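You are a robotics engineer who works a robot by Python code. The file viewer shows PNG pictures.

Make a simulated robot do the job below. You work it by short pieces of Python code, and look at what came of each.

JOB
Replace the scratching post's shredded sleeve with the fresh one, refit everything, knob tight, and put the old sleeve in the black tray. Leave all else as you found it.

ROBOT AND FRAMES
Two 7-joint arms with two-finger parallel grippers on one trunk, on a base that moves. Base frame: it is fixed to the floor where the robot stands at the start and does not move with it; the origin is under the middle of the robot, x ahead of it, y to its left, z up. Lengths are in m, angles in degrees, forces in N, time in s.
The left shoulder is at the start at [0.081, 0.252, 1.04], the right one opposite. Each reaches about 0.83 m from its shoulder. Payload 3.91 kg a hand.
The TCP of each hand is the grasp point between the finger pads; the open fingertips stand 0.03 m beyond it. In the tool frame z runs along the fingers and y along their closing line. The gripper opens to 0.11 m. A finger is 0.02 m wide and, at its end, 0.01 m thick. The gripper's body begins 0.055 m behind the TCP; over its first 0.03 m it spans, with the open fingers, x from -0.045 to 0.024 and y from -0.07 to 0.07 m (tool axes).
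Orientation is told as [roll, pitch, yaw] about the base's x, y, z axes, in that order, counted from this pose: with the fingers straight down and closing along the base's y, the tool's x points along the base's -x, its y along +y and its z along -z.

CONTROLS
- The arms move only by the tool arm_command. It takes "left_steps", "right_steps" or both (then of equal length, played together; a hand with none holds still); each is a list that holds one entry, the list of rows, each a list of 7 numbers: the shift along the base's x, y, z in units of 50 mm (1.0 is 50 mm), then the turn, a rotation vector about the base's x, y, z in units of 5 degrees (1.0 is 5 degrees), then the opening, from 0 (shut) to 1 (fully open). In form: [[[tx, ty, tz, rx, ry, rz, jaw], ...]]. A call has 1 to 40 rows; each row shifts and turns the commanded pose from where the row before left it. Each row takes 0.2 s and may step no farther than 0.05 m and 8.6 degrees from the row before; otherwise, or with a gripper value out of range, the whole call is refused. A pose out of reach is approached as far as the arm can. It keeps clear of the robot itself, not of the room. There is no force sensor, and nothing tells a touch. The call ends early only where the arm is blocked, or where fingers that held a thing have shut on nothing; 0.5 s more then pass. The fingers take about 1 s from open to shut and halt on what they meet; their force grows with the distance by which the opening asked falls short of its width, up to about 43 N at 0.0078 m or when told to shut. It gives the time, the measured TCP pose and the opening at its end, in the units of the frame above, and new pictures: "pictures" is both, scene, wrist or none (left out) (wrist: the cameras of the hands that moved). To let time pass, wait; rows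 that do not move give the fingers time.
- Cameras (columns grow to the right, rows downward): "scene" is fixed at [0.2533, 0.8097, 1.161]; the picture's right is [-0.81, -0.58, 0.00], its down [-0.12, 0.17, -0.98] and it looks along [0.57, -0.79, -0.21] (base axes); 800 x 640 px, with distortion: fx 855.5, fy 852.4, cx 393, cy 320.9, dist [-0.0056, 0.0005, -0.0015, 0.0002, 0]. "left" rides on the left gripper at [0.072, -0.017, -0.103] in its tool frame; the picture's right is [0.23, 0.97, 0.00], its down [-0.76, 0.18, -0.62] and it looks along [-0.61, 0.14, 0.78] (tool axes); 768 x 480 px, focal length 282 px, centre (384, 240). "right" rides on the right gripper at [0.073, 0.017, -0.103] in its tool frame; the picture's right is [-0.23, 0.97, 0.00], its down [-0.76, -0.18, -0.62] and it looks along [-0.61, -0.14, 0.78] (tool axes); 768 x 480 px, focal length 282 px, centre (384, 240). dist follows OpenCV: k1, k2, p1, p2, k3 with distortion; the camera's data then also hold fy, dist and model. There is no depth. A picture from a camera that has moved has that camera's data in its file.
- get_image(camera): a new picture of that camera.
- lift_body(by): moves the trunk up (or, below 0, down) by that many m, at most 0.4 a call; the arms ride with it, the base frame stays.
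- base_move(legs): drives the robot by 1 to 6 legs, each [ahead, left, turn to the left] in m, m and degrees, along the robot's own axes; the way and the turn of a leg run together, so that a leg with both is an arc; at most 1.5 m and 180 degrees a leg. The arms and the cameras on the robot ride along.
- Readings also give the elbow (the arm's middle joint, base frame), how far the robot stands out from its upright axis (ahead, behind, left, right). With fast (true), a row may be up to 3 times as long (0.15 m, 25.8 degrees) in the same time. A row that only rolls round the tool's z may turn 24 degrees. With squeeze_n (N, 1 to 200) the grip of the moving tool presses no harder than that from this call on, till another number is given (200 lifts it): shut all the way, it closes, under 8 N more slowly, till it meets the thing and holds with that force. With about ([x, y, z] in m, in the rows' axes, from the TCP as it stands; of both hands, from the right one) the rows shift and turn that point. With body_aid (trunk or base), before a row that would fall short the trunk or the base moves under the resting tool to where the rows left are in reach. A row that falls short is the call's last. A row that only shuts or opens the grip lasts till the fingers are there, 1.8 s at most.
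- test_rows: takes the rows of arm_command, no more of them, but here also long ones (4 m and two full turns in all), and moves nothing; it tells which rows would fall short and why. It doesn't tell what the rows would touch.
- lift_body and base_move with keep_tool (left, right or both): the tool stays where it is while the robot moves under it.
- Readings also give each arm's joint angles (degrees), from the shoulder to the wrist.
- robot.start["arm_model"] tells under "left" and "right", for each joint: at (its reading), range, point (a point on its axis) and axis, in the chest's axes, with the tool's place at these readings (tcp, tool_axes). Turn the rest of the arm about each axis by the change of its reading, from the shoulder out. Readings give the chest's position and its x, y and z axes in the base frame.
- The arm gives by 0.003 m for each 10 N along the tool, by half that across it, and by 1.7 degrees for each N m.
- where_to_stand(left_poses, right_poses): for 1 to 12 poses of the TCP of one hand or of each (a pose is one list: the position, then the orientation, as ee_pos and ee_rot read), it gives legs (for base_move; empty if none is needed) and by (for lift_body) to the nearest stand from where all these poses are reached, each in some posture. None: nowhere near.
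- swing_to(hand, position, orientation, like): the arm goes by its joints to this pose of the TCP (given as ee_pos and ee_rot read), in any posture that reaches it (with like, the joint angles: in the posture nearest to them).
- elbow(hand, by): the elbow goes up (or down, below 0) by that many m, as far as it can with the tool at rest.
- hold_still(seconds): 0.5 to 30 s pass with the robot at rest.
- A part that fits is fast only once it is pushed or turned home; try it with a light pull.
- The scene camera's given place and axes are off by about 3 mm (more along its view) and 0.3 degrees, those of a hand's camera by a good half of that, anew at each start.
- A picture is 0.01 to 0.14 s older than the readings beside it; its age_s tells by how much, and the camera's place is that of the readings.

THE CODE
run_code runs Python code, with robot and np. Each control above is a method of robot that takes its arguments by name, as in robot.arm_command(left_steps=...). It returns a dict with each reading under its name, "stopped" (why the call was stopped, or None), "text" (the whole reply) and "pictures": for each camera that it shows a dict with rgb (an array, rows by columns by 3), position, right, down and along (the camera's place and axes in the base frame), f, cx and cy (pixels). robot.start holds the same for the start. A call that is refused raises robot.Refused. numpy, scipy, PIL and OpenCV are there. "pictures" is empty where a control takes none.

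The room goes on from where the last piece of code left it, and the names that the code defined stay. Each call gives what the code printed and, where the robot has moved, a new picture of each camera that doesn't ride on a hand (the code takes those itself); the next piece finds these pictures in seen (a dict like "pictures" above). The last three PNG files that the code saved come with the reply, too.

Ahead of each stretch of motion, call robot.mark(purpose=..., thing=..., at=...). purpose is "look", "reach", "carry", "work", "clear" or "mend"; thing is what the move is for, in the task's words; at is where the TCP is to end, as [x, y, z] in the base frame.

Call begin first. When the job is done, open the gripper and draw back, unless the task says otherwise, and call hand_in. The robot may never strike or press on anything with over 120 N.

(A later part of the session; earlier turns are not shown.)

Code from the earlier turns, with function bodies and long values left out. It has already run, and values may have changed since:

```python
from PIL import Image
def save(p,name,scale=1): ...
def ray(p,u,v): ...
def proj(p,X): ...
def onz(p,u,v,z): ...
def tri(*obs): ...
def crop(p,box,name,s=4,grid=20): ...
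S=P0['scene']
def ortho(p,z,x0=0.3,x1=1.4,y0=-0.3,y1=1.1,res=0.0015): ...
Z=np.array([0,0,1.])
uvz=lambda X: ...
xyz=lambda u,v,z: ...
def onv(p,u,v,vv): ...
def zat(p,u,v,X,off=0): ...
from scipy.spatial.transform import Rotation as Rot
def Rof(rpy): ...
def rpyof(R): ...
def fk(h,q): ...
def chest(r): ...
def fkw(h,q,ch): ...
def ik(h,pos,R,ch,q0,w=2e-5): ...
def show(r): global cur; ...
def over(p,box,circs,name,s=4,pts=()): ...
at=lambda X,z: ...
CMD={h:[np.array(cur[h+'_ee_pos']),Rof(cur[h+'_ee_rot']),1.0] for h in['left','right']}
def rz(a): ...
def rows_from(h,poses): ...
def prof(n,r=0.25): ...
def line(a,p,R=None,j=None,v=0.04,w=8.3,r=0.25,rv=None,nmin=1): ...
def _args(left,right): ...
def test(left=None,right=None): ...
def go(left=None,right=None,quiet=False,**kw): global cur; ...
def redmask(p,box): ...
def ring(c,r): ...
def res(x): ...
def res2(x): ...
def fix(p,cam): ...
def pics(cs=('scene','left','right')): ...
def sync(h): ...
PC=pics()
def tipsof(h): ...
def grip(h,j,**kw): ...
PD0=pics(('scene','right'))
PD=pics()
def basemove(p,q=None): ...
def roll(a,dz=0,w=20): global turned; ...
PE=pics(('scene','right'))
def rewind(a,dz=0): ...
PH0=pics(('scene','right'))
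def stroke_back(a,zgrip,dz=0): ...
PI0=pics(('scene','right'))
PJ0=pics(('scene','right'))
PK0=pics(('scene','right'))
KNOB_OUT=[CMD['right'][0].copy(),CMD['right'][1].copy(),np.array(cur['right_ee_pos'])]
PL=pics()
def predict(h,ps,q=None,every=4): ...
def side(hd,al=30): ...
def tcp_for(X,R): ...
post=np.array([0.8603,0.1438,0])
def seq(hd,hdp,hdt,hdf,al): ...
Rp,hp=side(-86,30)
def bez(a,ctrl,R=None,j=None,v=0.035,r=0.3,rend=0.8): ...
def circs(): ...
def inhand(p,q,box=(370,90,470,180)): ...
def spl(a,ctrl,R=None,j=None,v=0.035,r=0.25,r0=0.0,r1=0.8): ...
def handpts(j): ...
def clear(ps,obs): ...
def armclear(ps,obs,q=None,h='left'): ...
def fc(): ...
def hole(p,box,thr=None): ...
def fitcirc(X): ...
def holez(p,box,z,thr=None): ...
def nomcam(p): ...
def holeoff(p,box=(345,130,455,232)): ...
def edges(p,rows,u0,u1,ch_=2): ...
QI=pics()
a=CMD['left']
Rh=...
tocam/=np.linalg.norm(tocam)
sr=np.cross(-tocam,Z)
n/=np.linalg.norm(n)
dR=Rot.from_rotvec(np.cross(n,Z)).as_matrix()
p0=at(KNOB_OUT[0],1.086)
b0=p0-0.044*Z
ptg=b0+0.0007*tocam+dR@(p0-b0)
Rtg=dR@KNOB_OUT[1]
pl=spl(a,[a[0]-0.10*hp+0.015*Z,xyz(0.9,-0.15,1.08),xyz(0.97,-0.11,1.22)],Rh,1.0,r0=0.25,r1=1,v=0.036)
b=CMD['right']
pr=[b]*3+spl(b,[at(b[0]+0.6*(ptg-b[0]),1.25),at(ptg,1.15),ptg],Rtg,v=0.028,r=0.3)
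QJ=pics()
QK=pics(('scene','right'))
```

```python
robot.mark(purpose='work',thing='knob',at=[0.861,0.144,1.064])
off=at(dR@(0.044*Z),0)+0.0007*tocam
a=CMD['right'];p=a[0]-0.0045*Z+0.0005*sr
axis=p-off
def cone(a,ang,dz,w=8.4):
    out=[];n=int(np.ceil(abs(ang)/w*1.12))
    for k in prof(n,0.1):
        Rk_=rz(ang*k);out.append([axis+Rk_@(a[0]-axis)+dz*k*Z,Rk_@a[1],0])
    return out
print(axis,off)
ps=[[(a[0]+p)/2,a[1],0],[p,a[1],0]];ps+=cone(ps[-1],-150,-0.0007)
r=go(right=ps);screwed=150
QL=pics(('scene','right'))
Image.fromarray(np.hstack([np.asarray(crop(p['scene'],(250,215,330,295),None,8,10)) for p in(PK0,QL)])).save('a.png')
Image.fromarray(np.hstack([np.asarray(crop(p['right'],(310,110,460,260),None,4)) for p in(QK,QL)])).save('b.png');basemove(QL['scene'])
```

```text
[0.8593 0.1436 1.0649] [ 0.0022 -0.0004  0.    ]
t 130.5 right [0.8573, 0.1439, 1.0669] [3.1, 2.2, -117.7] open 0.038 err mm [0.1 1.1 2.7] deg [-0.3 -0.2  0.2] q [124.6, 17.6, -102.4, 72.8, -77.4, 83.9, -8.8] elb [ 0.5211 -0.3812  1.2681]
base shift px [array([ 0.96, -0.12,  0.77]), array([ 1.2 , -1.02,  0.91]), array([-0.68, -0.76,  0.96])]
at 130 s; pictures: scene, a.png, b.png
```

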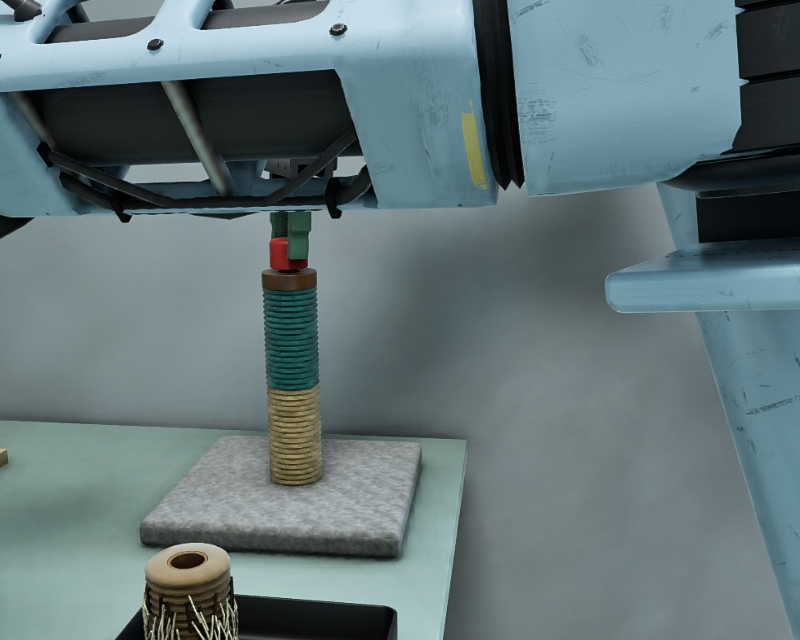

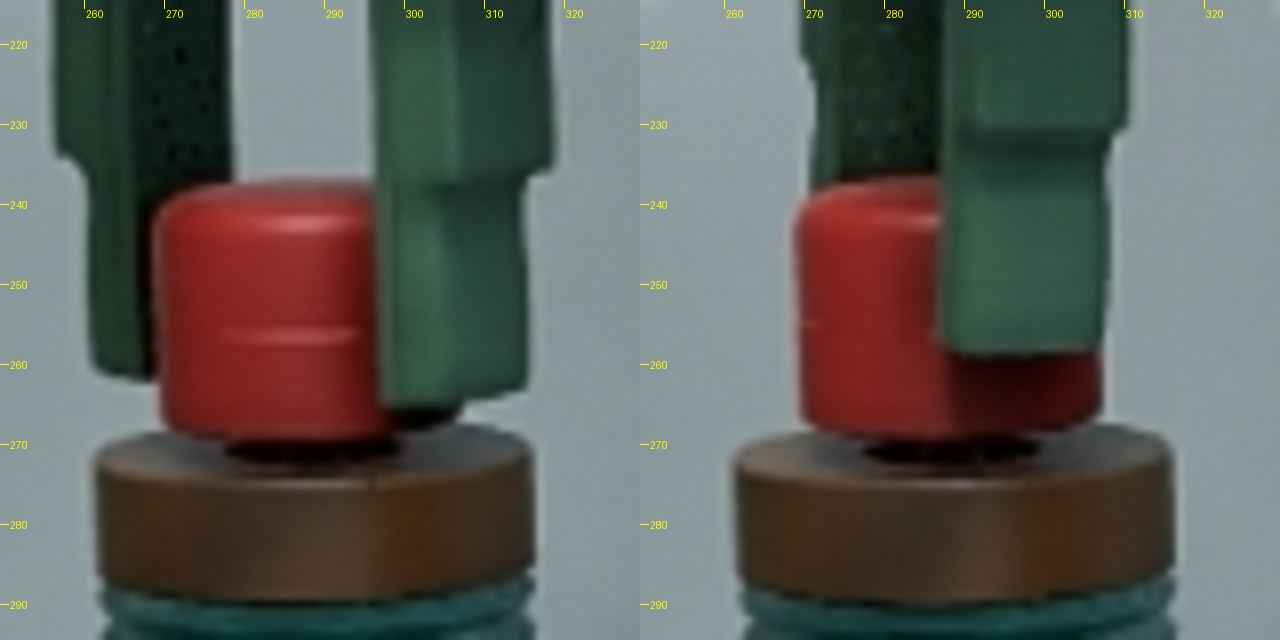

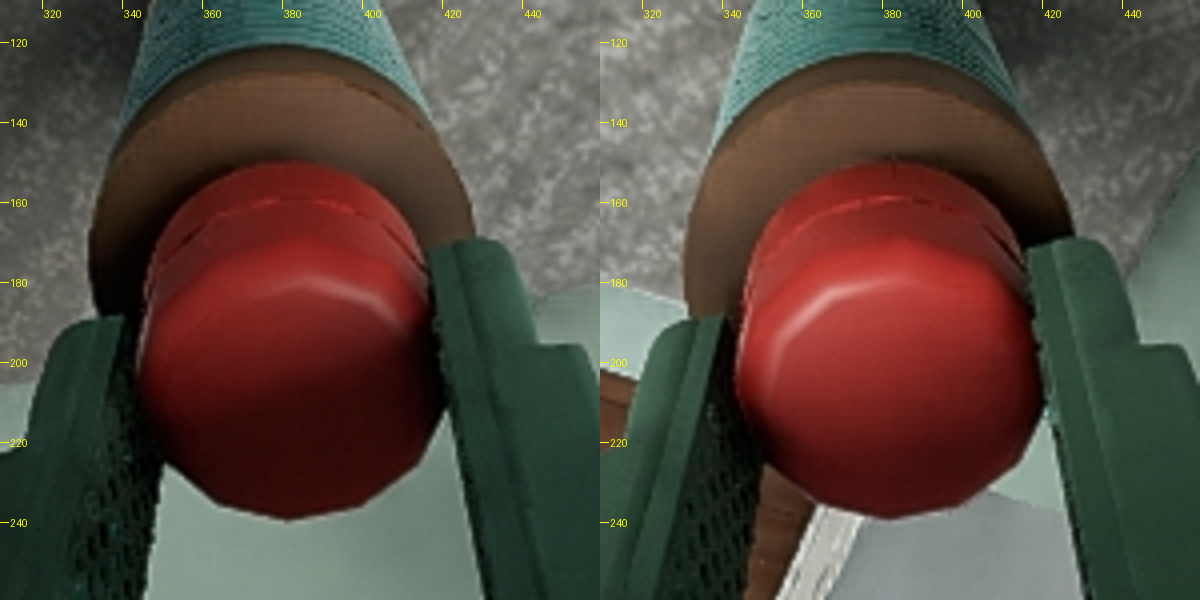

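```python
r=go(right=cone(CMD['right'],-165,-0.0005));screwed+=165
def yawof(R): return rpyof(R)[2]
def back(ang,z,pos=None):
    c=CMD['right']
    r=grip('right',0.52,quiet=True)
    if r['right_opening']<0.05: r=grip('right',0.52,quiet=True)
    assert r['right_opening']>0.05,r['text']
    c=CMD['right'];y0=yawof(c[1]);tilt=Rot.from_matrix(c[1]@Rof([0,0,y0]).T).as_rotvec(degrees=True)
    tg=at(post if pos is None else pos,z);ps=[]
    if np.linalg.norm(tilt)>0.3:
        ps=[[(c[0]+tg)/2,Rof([0,0,y0+6]),0.52]];c=ps[0];ang-=6
    ps+=line(c,tg,rv=[0,0,ang],w=23.5,r=0.1)
    return go(right=ps)
r=back(300,1.0575,np.array([0.8598,0.1437,0]))
QM=pics(('scene','right'))
Image.fromarray(np.hstack([np.asarray(crop(p['scene'],(250,215,330,295),None,6,10)) for p in(PK0,QM,PJ0)])).save('a.png')
Image.fromarray(np.hstack([np.asarray(crop(p['right'],(310,110,460,260),None,4)) for p in(PJ0,QM)])).save('b.png');basemove(QM['scene'])
```

```text
t 135.1 right [0.862, 0.1456, 1.0671] [3.0, 2.1, 76.9] open 0.0381 err mm [0.9 0.7 3.4] deg [ 0.3  0.1 -0.2] q [129.6, 10.6, -114.7, 62.0, -61.9, 84.8, 148.0] elb [ 0.5393 -0.3481  1.2893]
t 139.1 right [0.8609, 0.1452, 1.0601] [0.5, -0.1, 17.1] open 0.0575 err mm [1.1 1.5 2.6] deg [0.5 0.1 0. ] q [119.2, 16.1, -95.1, 67.8, -80.9, 90.4, -146.0] elb [ 0.5291 -0.3767  1.2429]
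base shift px [array([ 0.92, -0.12,  0.74]), array([ 1.2 , -1.03,  0.91]), array([-0.7 , -0.8 ,  0.96])]
at 139 s; pictures: scene, a.png, b.png
```

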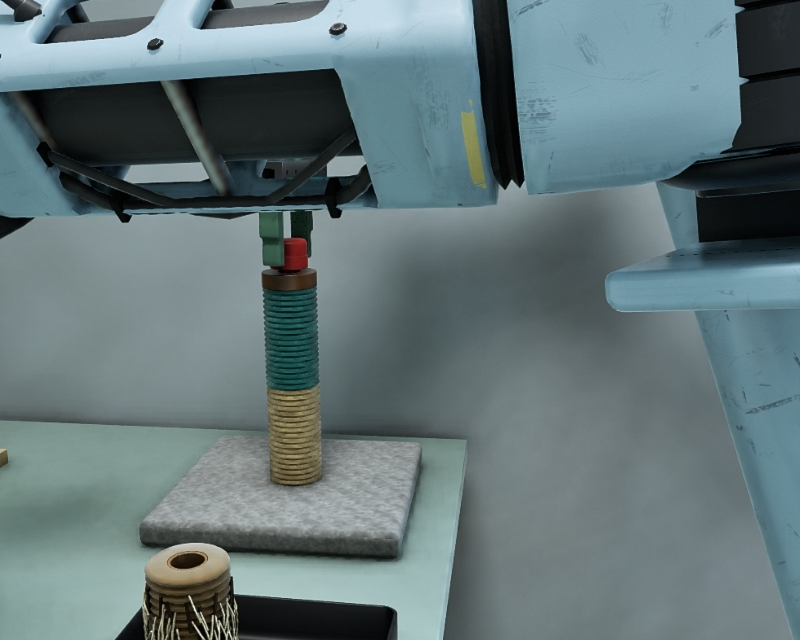

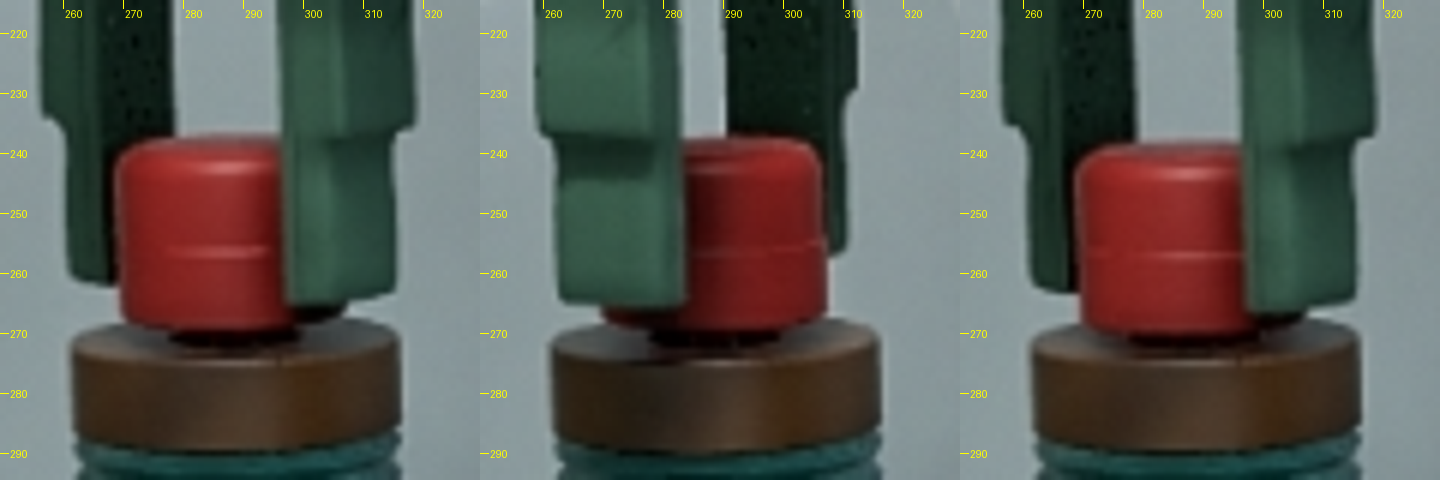

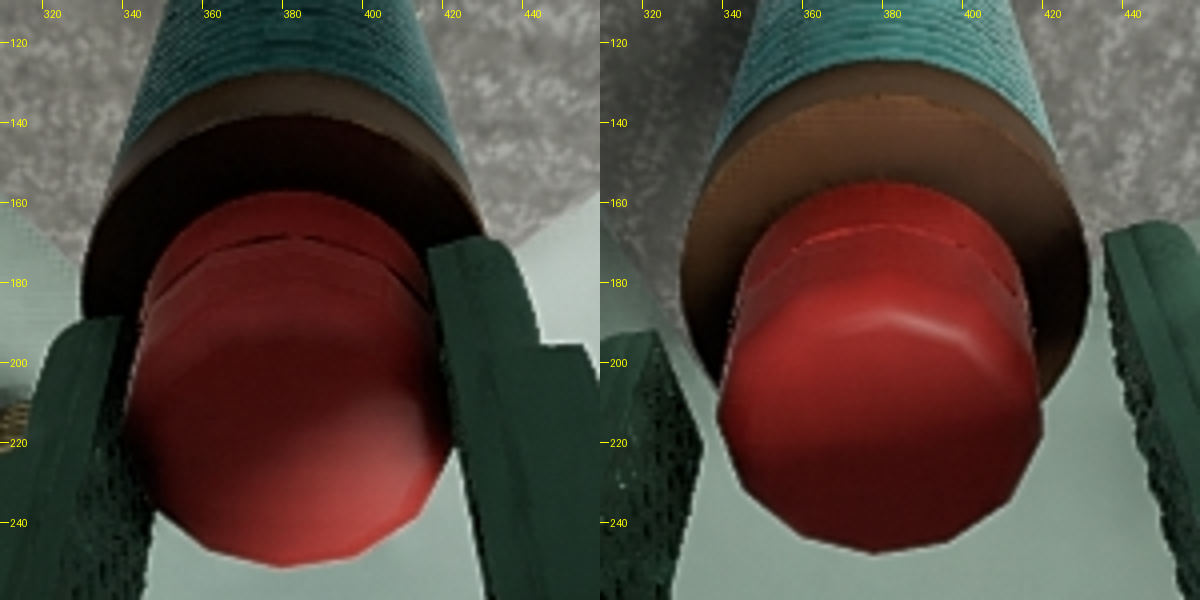

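```python
sync('right');post=np.array([0.8603,0.1440,0])
Rg=Rof([0,0,17])
r=go(right=[[at(post,1.0575),Rg,0.45],[at(post,1.0575),Rg,0]])
QN0=pics(('scene','right'))
r=roll(-300,-0.0015);screwed+=300
QN=pics(('scene','right'))
Image.fromarray(np.hstack([np.asarray(crop(p['scene'],(250,215,330,295),None,6,10)) for p in(PJ0,QN,PI0)])).save('a.png')
Image.fromarray(np.hstack([np.asarray(crop(p['right'],(310,110,460,260),None,4)) for p in(QN0,QN)])).save('b.png');basemove(QN['scene'])
```

```text
t 139.8 right [0.8593, 0.1451, 1.0599] [-0.3, 0.0, 17.1] open 0.0381 err mm [-1.   1.1  2.4] deg [-0.3 -0.1  0.1] q [119.2, 16.2, -95.4, 68.2, -81.3, 90.6, -145.6] elb [ 0.5271 -0.3755  1.2403]
t 143.7 right [0.8597, 0.1441, 1.0586] [-0.4, 0.2, 77.4] open 0.0381 err mm [-0.6  0.1  2.6] deg [-0.3 -0.3  0.4] q [130.4, 13.3, -115.4, 68.4, -64.5, 79.2, 150.8] elb [ 0.5272 -0.3571  1.2938]
base shift px [array([ 0.95, -0.16,  0.74]), array([ 1.26, -1.05,  0.95]), array([-0.32, -0.88,  1.02])]
at 144 s; pictures: scene, a.png, b.png
```

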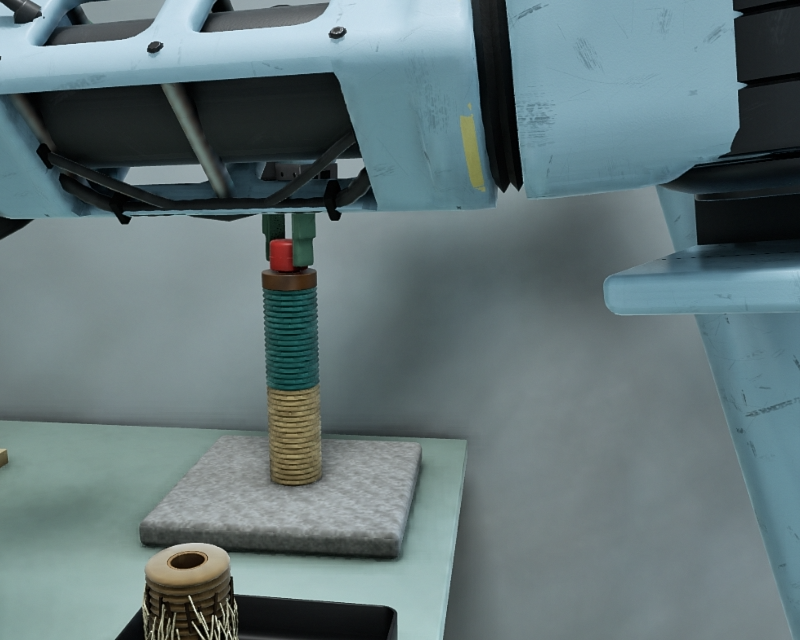

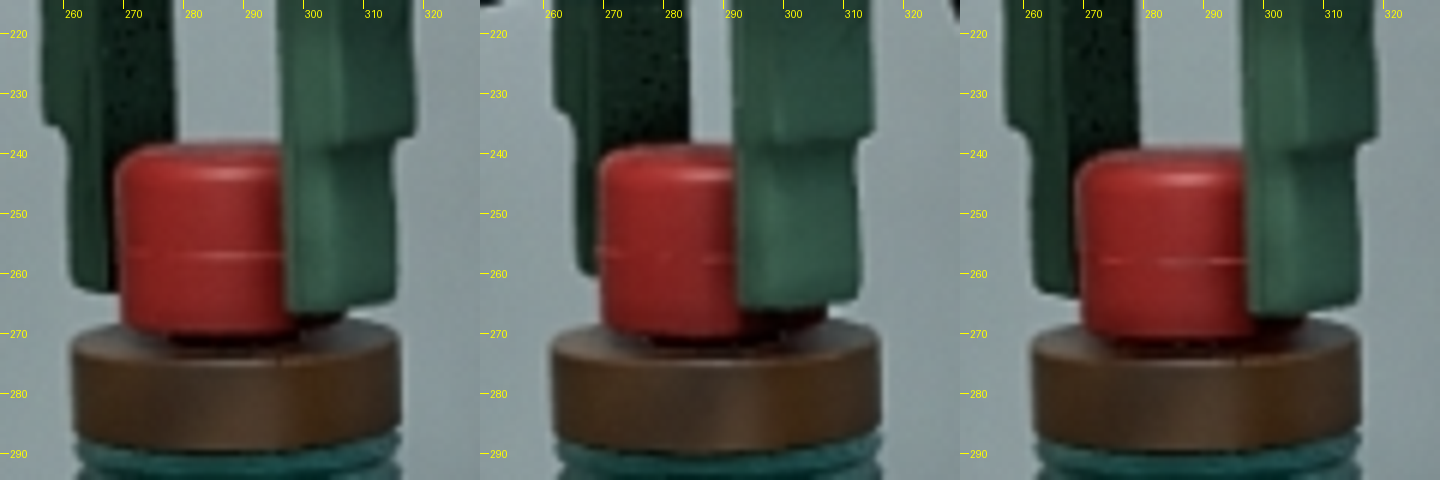

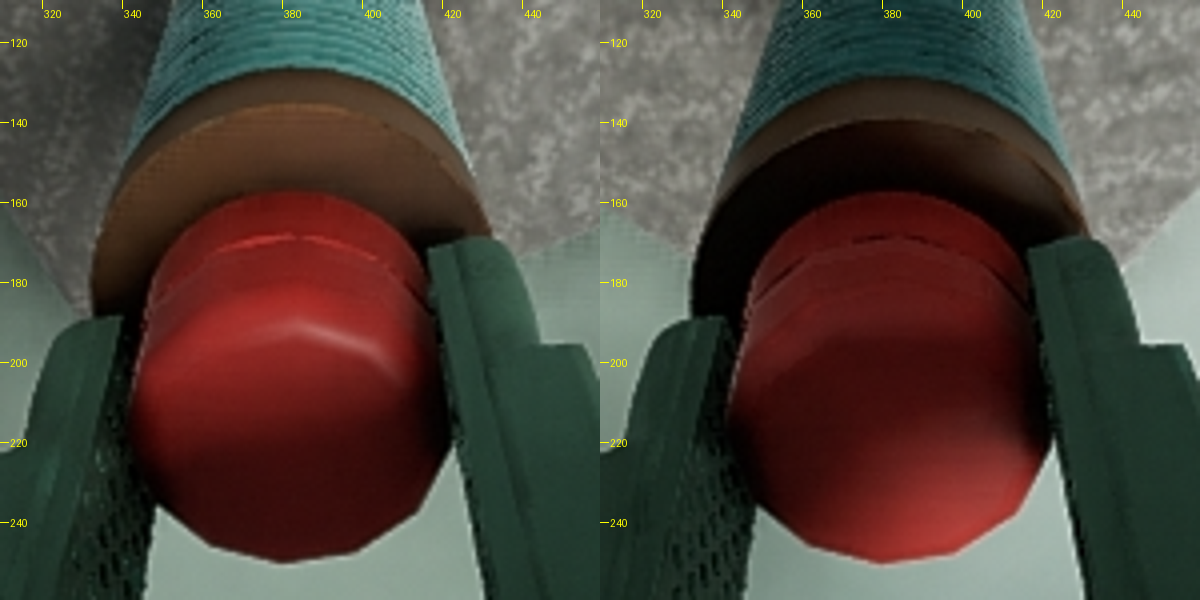

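```python
Q=[]
for z in(1.0565,1.056):
    r=back(300,z)
    r=grip('right',0)
    e=np.array(r['right_ee_pos'])-CMD['right'][0];CMD['right'][0]=CMD['right'][0]+0.6*e
    q0=pics(('right',))
    r=roll(-300,-0.0013);screwed+=300
    q=pics(('scene','right'));basemove(q['scene']);Q+=[q0,q]
    if r['stopped']: break
print(screwed)
Image.fromarray(np.hstack([np.asarray(crop(p['scene'],(250,215,330,295),None,5,10)) for p in(Q[1],Q[3],PH0,PC)])).save('a.png')
Image.fromarray(np.hstack([np.asarray(crop(p['right'],(320,130,450,260),None,3)) for p in Q])).save('b.png')
```

```text
t 147.6 right [0.8603, 0.1432, 1.0553] [-0.1, 0.0, 16.8] open 0.0572 err mm [ 0.  -0.8 -1.2] deg [-0.1 -0.  -0.2] q [118.6, 16.3, -94.5, 68.3, -82.0, 90.9, -145.3] elb [ 0.5303 -0.3745  1.2384]
t 148.3 right [0.8601, 0.1434, 1.0553] [-0.1, -0.1, 17.1] open 0.038 err mm [-0.2 -0.6 -1.2] deg [-0.1 -0.1  0.1] q [118.7, 16.3, -94.5, 68.5, -82.1, 90.9, -145.3] elb [ 0.5303 -0.3745  1.2384]
t 152.1 right [0.8603, 0.1439, 1.0555] [-0.3, 0.2, 77.0] open 0.038 err mm [0.1 0.3 1. ] deg [-0.3 -0.2  0. ] q [129.6, 13.4, -114.9, 68.5, -65.2, 79.2, 151.3] elb [ 0.5263 -0.3609  1.2896]
base shift px [array([ 1.02, -0.2 ,  0.73]), array([ 1.21, -1.09,  0.94]), array([-0.28, -0.84,  0.97])]
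t 155.9 right [0.8583, 0.1439, 1.0556] [-0.5, -0.3, 17.2] open 0.057 err mm [-2.  -0.1 -0.4] deg [-0.4 -0.4  0.2] q [118.4, 16.4, -94.2, 68.9, -82.7, 91.0, -145.3] elb [ 0.5313 -0.3762  1.2321]
t 156.8 right [0.8582, 0.1442, 1.0556] [-0.4, -0.2, 17.1] open 0.039 err mm [-2.1  0.2 -0.4] deg [-0.3 -0.3  0.1] q [118.4, 16.4, -94.2, 68.9, -82.7, 91.0, -145.1] elb [ 0.5313 -0.3762  1.2321]
t 160.6 right [0.8595, 0.1433, 1.054] [-0.4, 0.0, 76.7] open 0.039 err mm [ 0.5 -0.8 -0.5] deg [-0.1 -0.4 -0.3] q [130.1, 13.6, -115.2, 68.8, -65.0, 79.0, 151.7] elb [ 0.5289 -0.3613  1.2929]
base shift px [array([ 1.13, -0.12,  0.75]), array([ 1.3 , -1.03,  0.96]), array([-0.24, -0.85,  0.97])]
1215
at 161 s; pictures: scene, a.png, b.png
```

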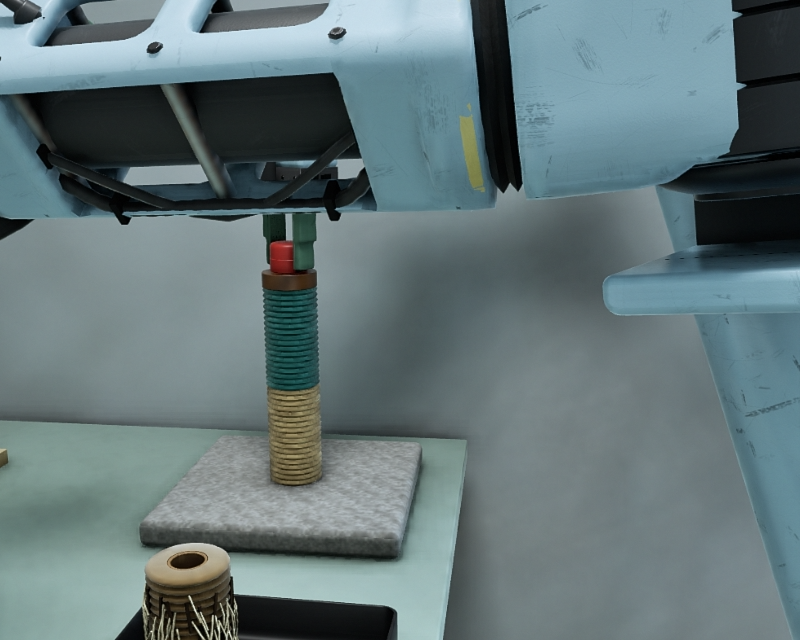

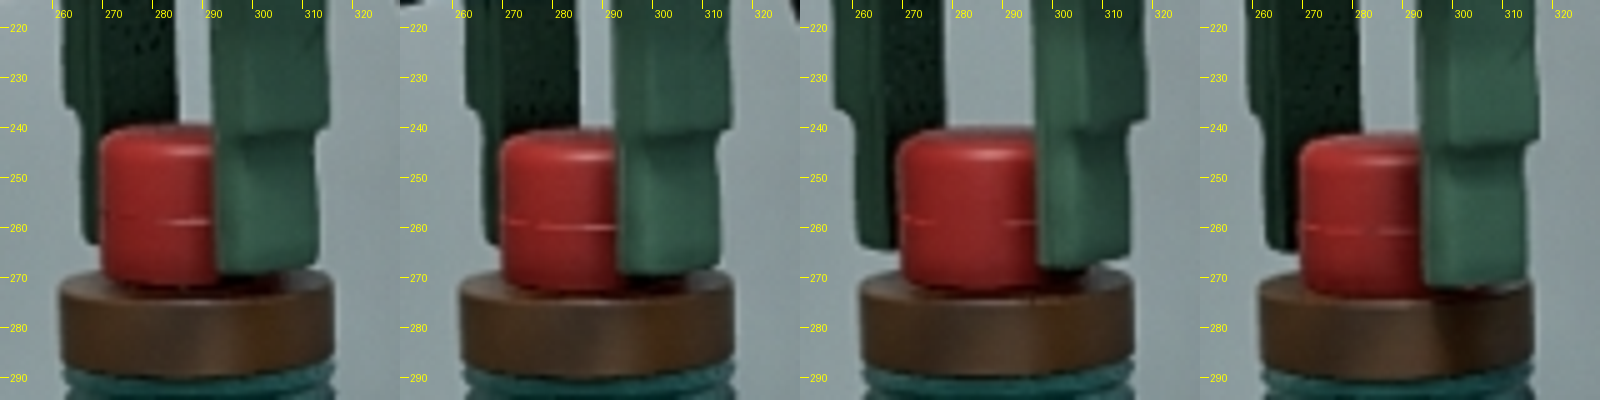

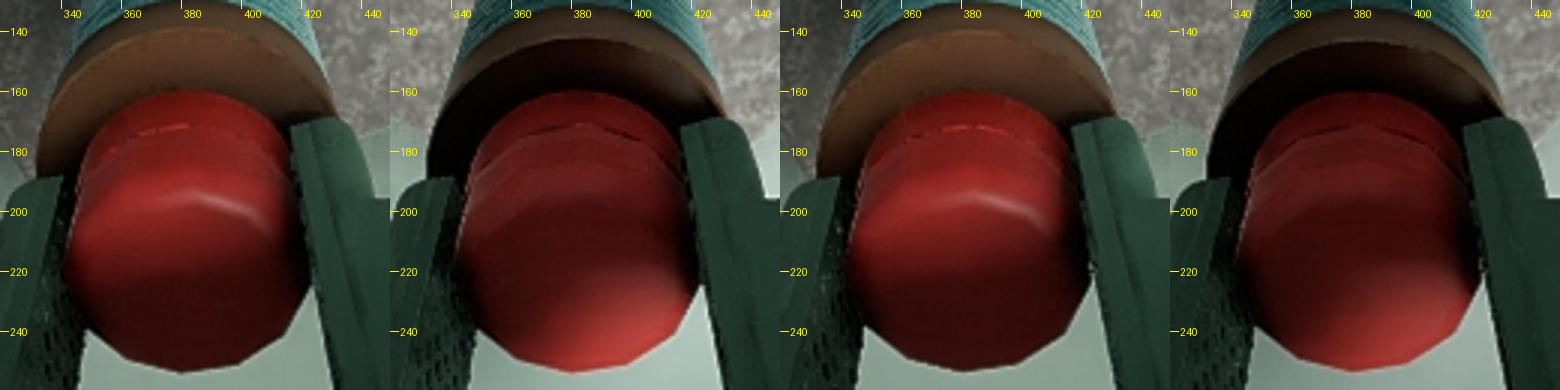

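```python
def ktop(p):
    a=np.asarray(p['rgb']).astype(float);red=(a[...,0]-a[...,1])[232:247,279:290].mean(1)
    h=red[8:].max()*0.35;i=np.where(red>h)[0][0];t=232+i-(red[i]-h)/(red[i]-red[i-1])
    g=(a[...,0]-a[...,2])[284:295,280:298].mean(1);i=np.where(g<0)[0][0];c=284+i-(g[i])/(g[i]-g[i-1])
    return round(t,2),round(c,2),round(c-t,2)
for n,p in[('0',PC),('0',PD0),('20',PD),('320',PH0),('620',PI0),('920',PJ0),('1220',PK0),('s615',QN),('s915',Q[1]),('s1215',Q[3])]: print(n,ktop(p['scene']))
def kphase(p):
    c=redmask(p,(330,130,440,270));c=c[c[:,1]>226]
    cam=dict(PD0['right']);X=np.array([onz(cam,u,v,1.045) for u,v in c]);cc,r_,s=fitcirc(X)
    d=X[:,:2]-cc;an=np.arctan2(d[:,1],d[:,0]);rr=np.linalg.norm(d,axis=1)
    A=np.c_[np.cos(12*an),np.sin(12*an),np.cos(an),np.sin(an),np.ones(len(an))];w=np.linalg.lstsq(A,rr,rcond=None)[0]
    return round(np.degrees(np.arctan2(w[1],w[0]))/12,1),round(np.hypot(w[0],w[1])*1000,2)
for p in(PD0,PD,PE,QN,Q[0],Q[1],Q[2],Q[3]): print(kphase(p['right']))
```

```text
0 (np.float64(241.64), np.float64(290.59), np.float64(48.95))
0 (np.float64(241.5), np.float64(290.59), np.float64(49.09))
20 (np.float64(242.08), np.float64(290.55), np.float64(48.47))
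320 (np.float64(241.16), np.float64(289.94), np.float64(48.78))
620 (np.float64(239.91), np.float64(289.94), np.float64(50.03))
920 (np.float64(239.05), np.float64(289.94), np.float64(50.89))
1220 (np.float64(237.92), np.float64(289.95), np.float64(52.04))
s615 (np.float64(238.98), np.float64(290.27), np.float64(51.29))
s915 (np.float64(240.1), np.float64(290.26), np.float64(50.17))
s1215 (np.float64(240.95), np.float64(290.31), np.float64(49.36))
(np.float64(-3.9), np.float64(0.21))
(np.float64(-5.6), np.float64(0.2))
(np.float64(-5.8), np.float64(0.18))
(np.float64(-4.6), np.float64(0.21))
(np.float64(-1.1), np.float64(0.13))
(np.float64(-5.3), np.float64(0.18))
(np.float64(-3.4), np.float64(0.14))
(np.float64(-5.7), np.float64(0.15))
at 161 s; pictures: none, as the robot has not moved
```

```python
r=back(300,1.055,np.array([0.8604,0.1439,0]))
r=grip('right',0)
e=np.array(r['right_ee_pos'])-CMD['right'][0];CMD['right'][0]=CMD['right'][0]+0.6*e
T=[pics(('scene','right'))]
r=roll(-165,-0.0009);screwed+=165
T.append(pics(('scene','right')));basemove(T[-1]['scene'],T[0]['scene'])
print([kphase(t['right']) for t in T],screwed)
Image.fromarray(np.hstack([np.asarray(crop(p['scene'],(250,215,330,295),None,8,10)) for p in T])).save('a.png')
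Image.fromarray(np.hstack([np.asarray(crop(p['right'],(320,130,450,260),None,5)) for p in T])).save('b.png')
```

```text
t 164.4 right [0.8609, 0.1451, 1.0554] [-0.4, 0.2, 17.2] open 0.057 err mm [0.5 1.2 0.4] deg [-0.4  0.1  0.2] q [118.5, 15.9, -94.7, 67.8, -82.1, 91.0, -145.7] elb [ 0.5333 -0.3732  1.2369]
t 165.7 right [0.8608, 0.1453, 1.0556] [-0.2, 0.0, 16.9] open 0.0385 err mm [0.4 1.4 0.6] deg [-0.2 -0.1 -0.1] q [118.5, 16.0, -94.6, 67.8, -82.1, 91.0, -145.5] elb [ 0.5333 -0.3732  1.2369]
t 168.1 right [0.8605, 0.1448, 1.055] [-0.4, 0.0, -148.0] open 0.0385 err mm [-0.1  0.1  0.5] deg [ 0.3  0.2 -0. ] q [122.9, 15.6, -103.0, 67.9, -75.0, 85.6, 18.3] elb [ 0.5312 -0.3715  1.2575]
base shift px [array([-0.09,  0.  ,  0.99]), array([-0.02, -0.04,  0.96]), array([0.11, 0.1 , 0.98])]
[(np.float64(-2.2), np.float64(0.18)), (np.float64(-6.0), np.float64(0.07))] 1380
at 168 s; pictures: scene, a.png, b.png
```

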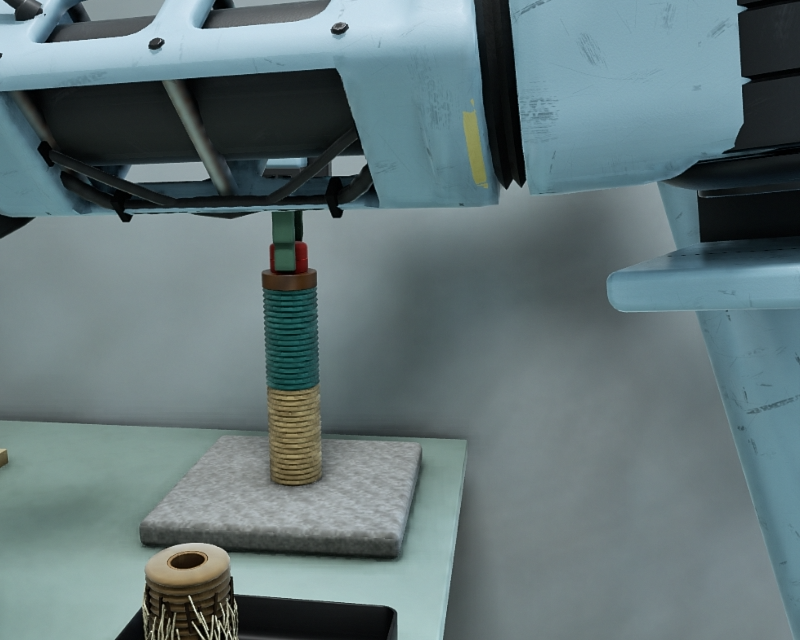

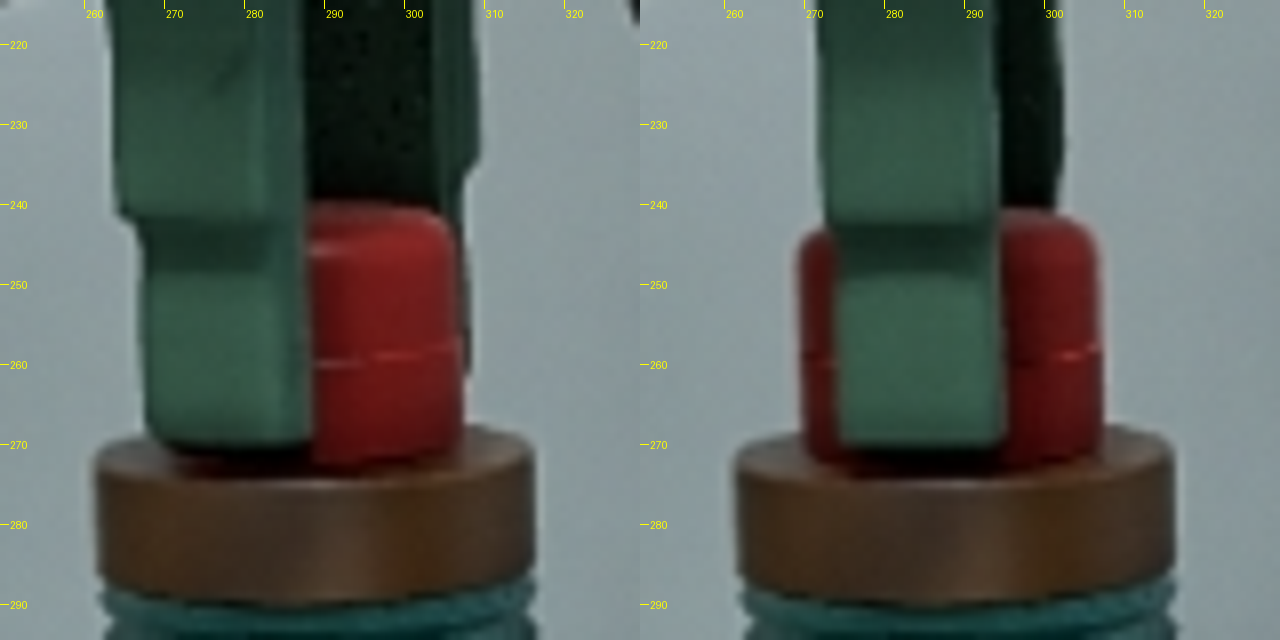

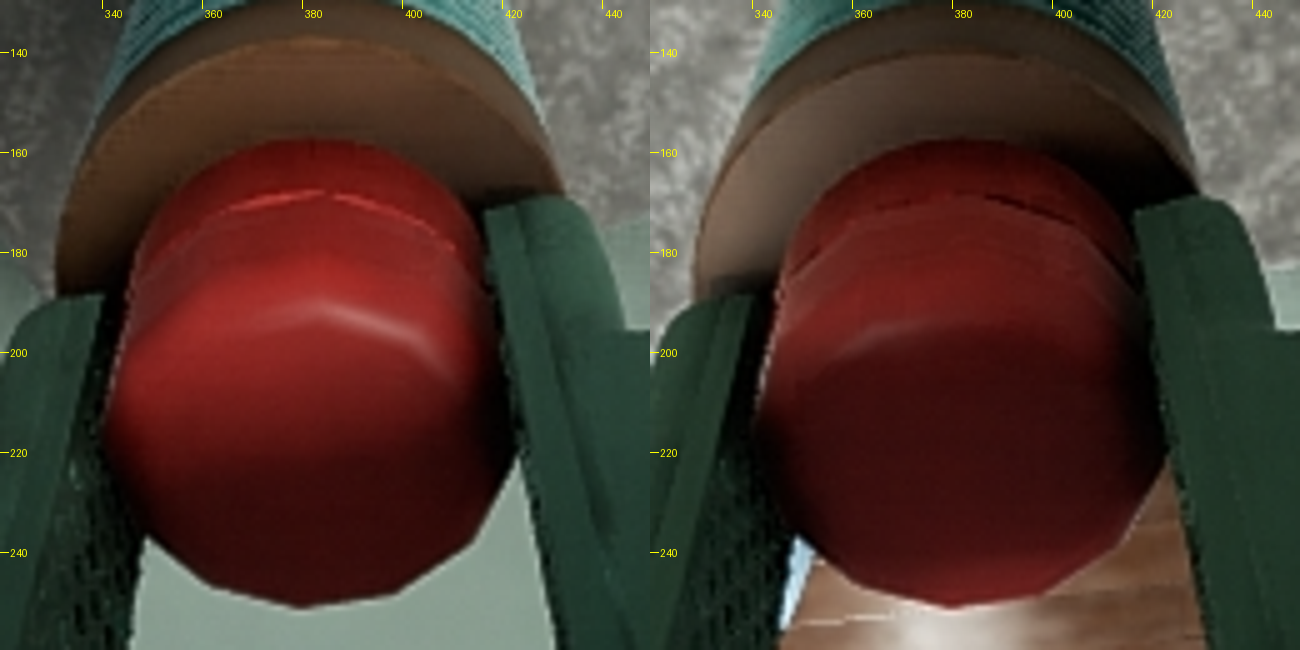

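```python
def bshift(p,q):
    return [inhand(q,p,b)[0] for b in[(340,516,410,570),(360,432,430,480)]]
def tighten(n,step=15):
    global screwed
    for i in range(n):
        o0=cur['right_opening']
        r=go(right=line(CMD['right'],None,rv=[0,0,-step],w=7.6,r=0));screwed+=step
        T.append(pics(('scene','right')));b=bshift(T[-1]['scene'],T[-2]['scene']);ph=kphase(T[-1]['right'])
        lag=Rot.from_matrix(Rof(r['right_ee_rot'])@CMD['right'][1].T).as_rotvec(degrees=True)[2]
        print(screwed,'base',b,'phase',ph,'lag %.1f'%lag)
        if r['stopped'] or np.abs(b).max()>0.8 or lag>0.7 or abs(r['right_opening']-o0)>0.0004 or abs(ph[0]+4)>5: break
    Image.fromarray(np.hstack([np.asarray(crop(p['right'],(320,130,450,260),None,4)) for p in T[-3:]])).save('b.png')
    Image.fromarray(np.hstack([np.asarray(crop(p['scene'],(250,215,330,295),None,8,10)) for p in(PD0,T[-1])])).save('a.png')
tighten(6)
```

```text
t 168.8 right [0.8605, 0.1449, 1.0549] [-0.3, 0.1, -163.3] open 0.0385 err mm [-0.1  0.2  0.4] deg [ 0.3 -0.  -0.3] q [123.3, 15.6, -103.8, 68.2, -74.4, 85.1, 33.5] elb [ 0.5264 -0.3689  1.2602]
1395 base [np.float64(-0.07), np.float64(-0.19)] phase (np.float64(-5.0), np.float64(0.23)) lag -0.3
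t 169.5 right [0.8605, 0.145, 1.0549] [-0.3, 0.0, -178.0] open 0.0385 err mm [-0.1  0.3  0.4] deg [ 0.3  0.  -0. ] q [123.7, 15.4, -104.5, 67.9, -73.8, 84.8, 48.1] elb [ 0.5282 -0.3698  1.2616]
1410 base [np.float64(-0.04), np.float64(0.08)] phase (np.float64(-3.0), np.float64(0.28)) lag -0.0
t 170.2 right [0.8607, 0.1431, 1.054] [-0.3, 0.0, 166.9] open 0.0385 err mm [ 0.1 -1.6 -0.5] deg [ 0.3 -0.1 -0.1] q [124.1, 15.2, -105.3, 68.0, -73.1, 84.3, 63.2] elb [ 0.5289 -0.3712  1.2621]
1425 base [np.float64(0.05), np.float64(-0.02)] phase (np.float64(-4.5), np.float64(0.16)) lag -0.1
t 170.9 right [0.8608, 0.1431, 1.054] [-0.3, -0.2, 152.1] open 0.0385 err mm [ 0.2 -1.6 -0.5] deg [0.4 0.  0.1] q [124.5, 15.1, -106.1, 67.9, -72.3, 83.9, 77.5] elb [ 0.527  -0.3678  1.2661]
1440 base [np.float64(0.04), np.float64(0.06)] phase (np.float64(0.8), np.float64(0.17)) lag 0.1
t 171.6 right [0.8607, 0.1432, 1.0539] [-0.2, 0.0, 137.4] open 0.0385 err mm [ 0.1 -1.5 -0.6] deg [ 0.1 -0.1  0.4] q [126.1, 14.9, -108.5, 68.4, -70.6, 82.5, 92.2] elb [ 0.531  -0.3673  1.2729]
1455 base [np.float64(-0.09), np.float64(-0.02)] phase (np.float64(-4.5), np.float64(0.21)) lag 0.4
t 172.4 right [0.8601, 0.1429, 1.0545] [-0.2, 0.1, 122.7] open 0.0385 err mm [-0.5 -1.8  0. ] deg [ 0.  -0.2  0.7] q [126.7, 14.7, -109.5, 68.2, -69.8, 82.0, 106.6] elb [ 0.5278 -0.364   1.2753]
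1470 base [np.float64(0.01), np.float64(-0.01)] phase (np.float64(1.9), np.float64(0.23)) lag 0.7
at 172 s; pictures: scene, b.png, a.png
```

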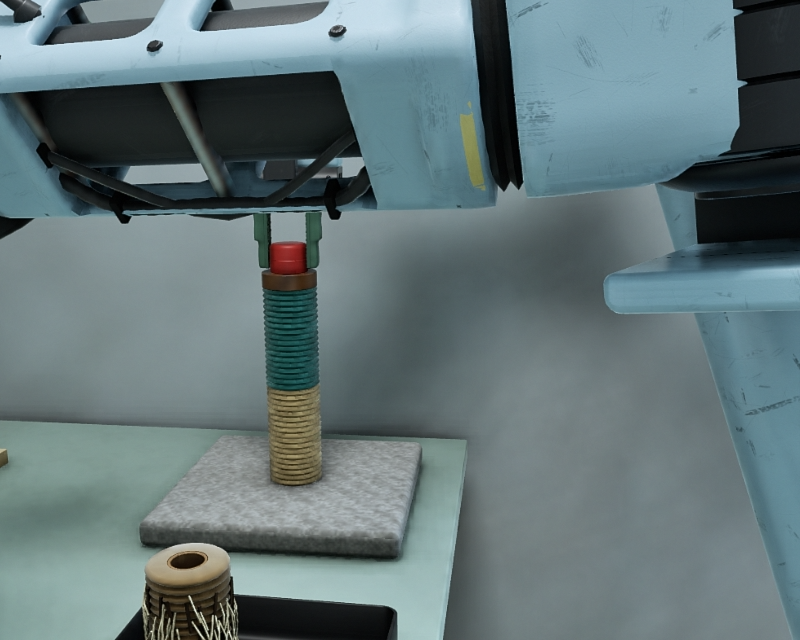

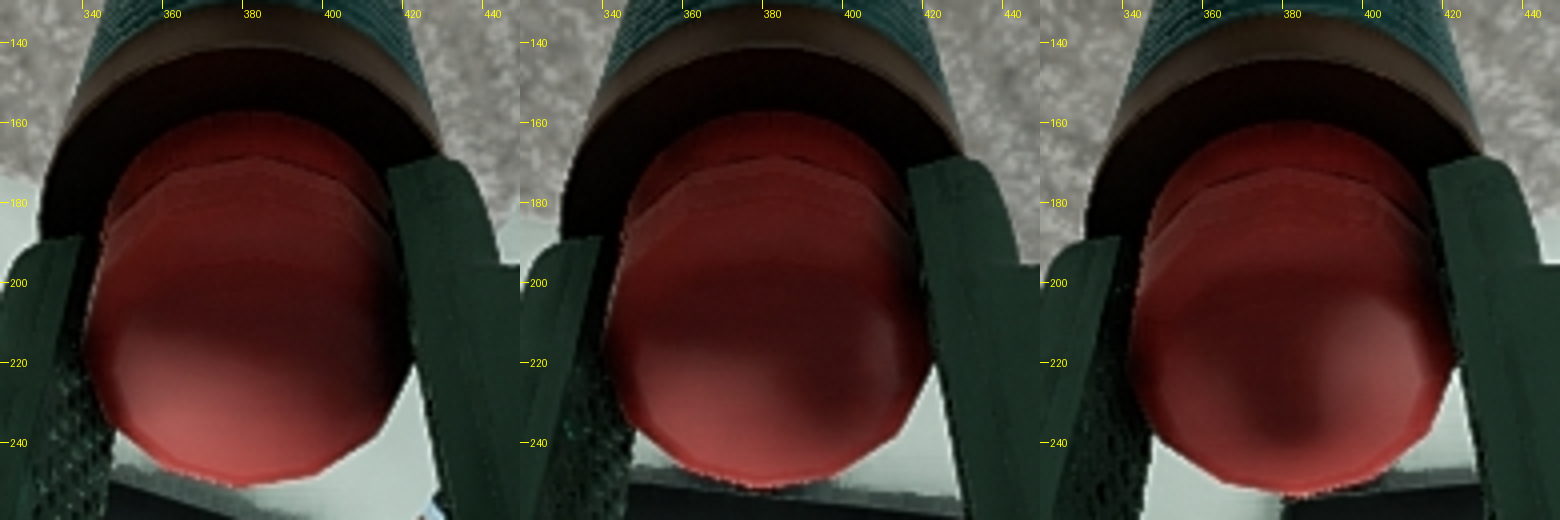

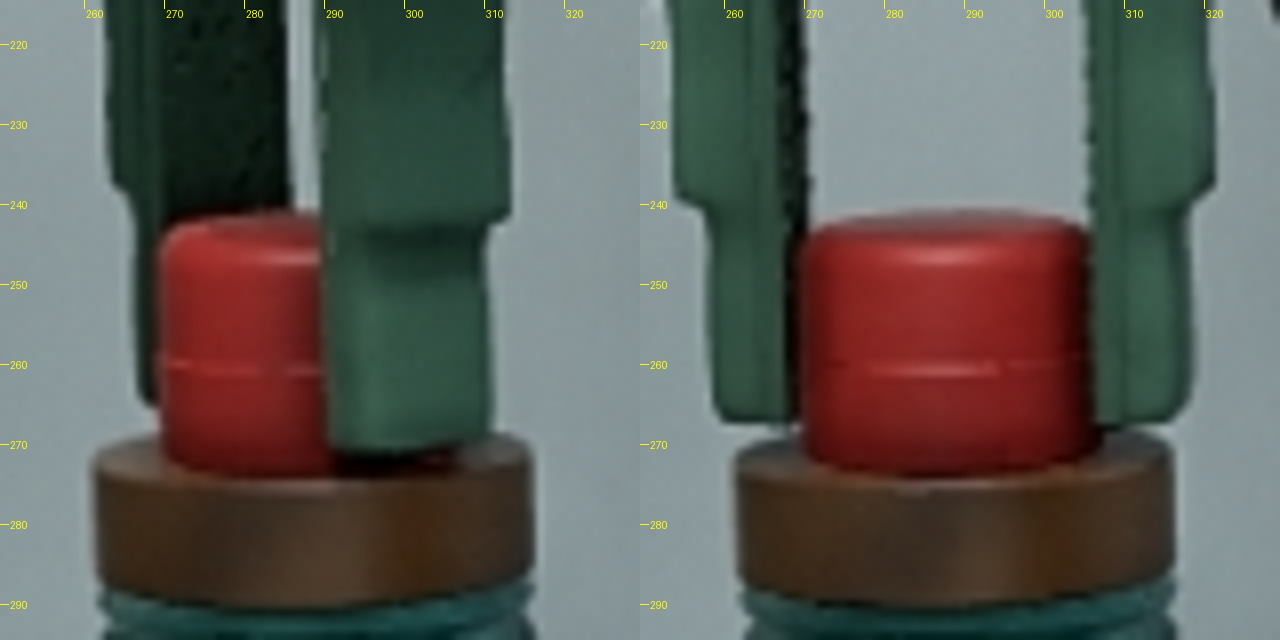

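```python
tighten(1,14)
basemove(T[-1]['scene'],T[0]['scene'])
ims=[ortho(p['right'],1.046,post[0]-.026,post[0]+.026,post[1]-.026,post[1]+.026,0.0001)[:520,:520] for p in T[-3:]]
Image.fromarray(np.hstack(ims)).save('a.png')
```

```text
t 173.2 right [0.8597, 0.1432, 1.0544] [-0.1, 0.0, 108.3] open 0.0382 err mm [-0.9 -1.5 -0.1] deg [ 0.  -0.1  0.3] q [127.2, 14.4, -110.6, 68.2, -68.8, 81.5, 120.9] elb [ 0.5305 -0.3627  1.2803]
1484 base [np.float64(-0.01), np.float64(-0.11)] phase (np.float64(-13.2), np.float64(0.25)) lag 0.3
base shift px [array([-0.03, -0.03,  0.97]), array([-0.02, -0.03,  0.99]), array([-0.  , -0.  ,  0.98])]
at 173 s; pictures: scene, b.png, a.png
```

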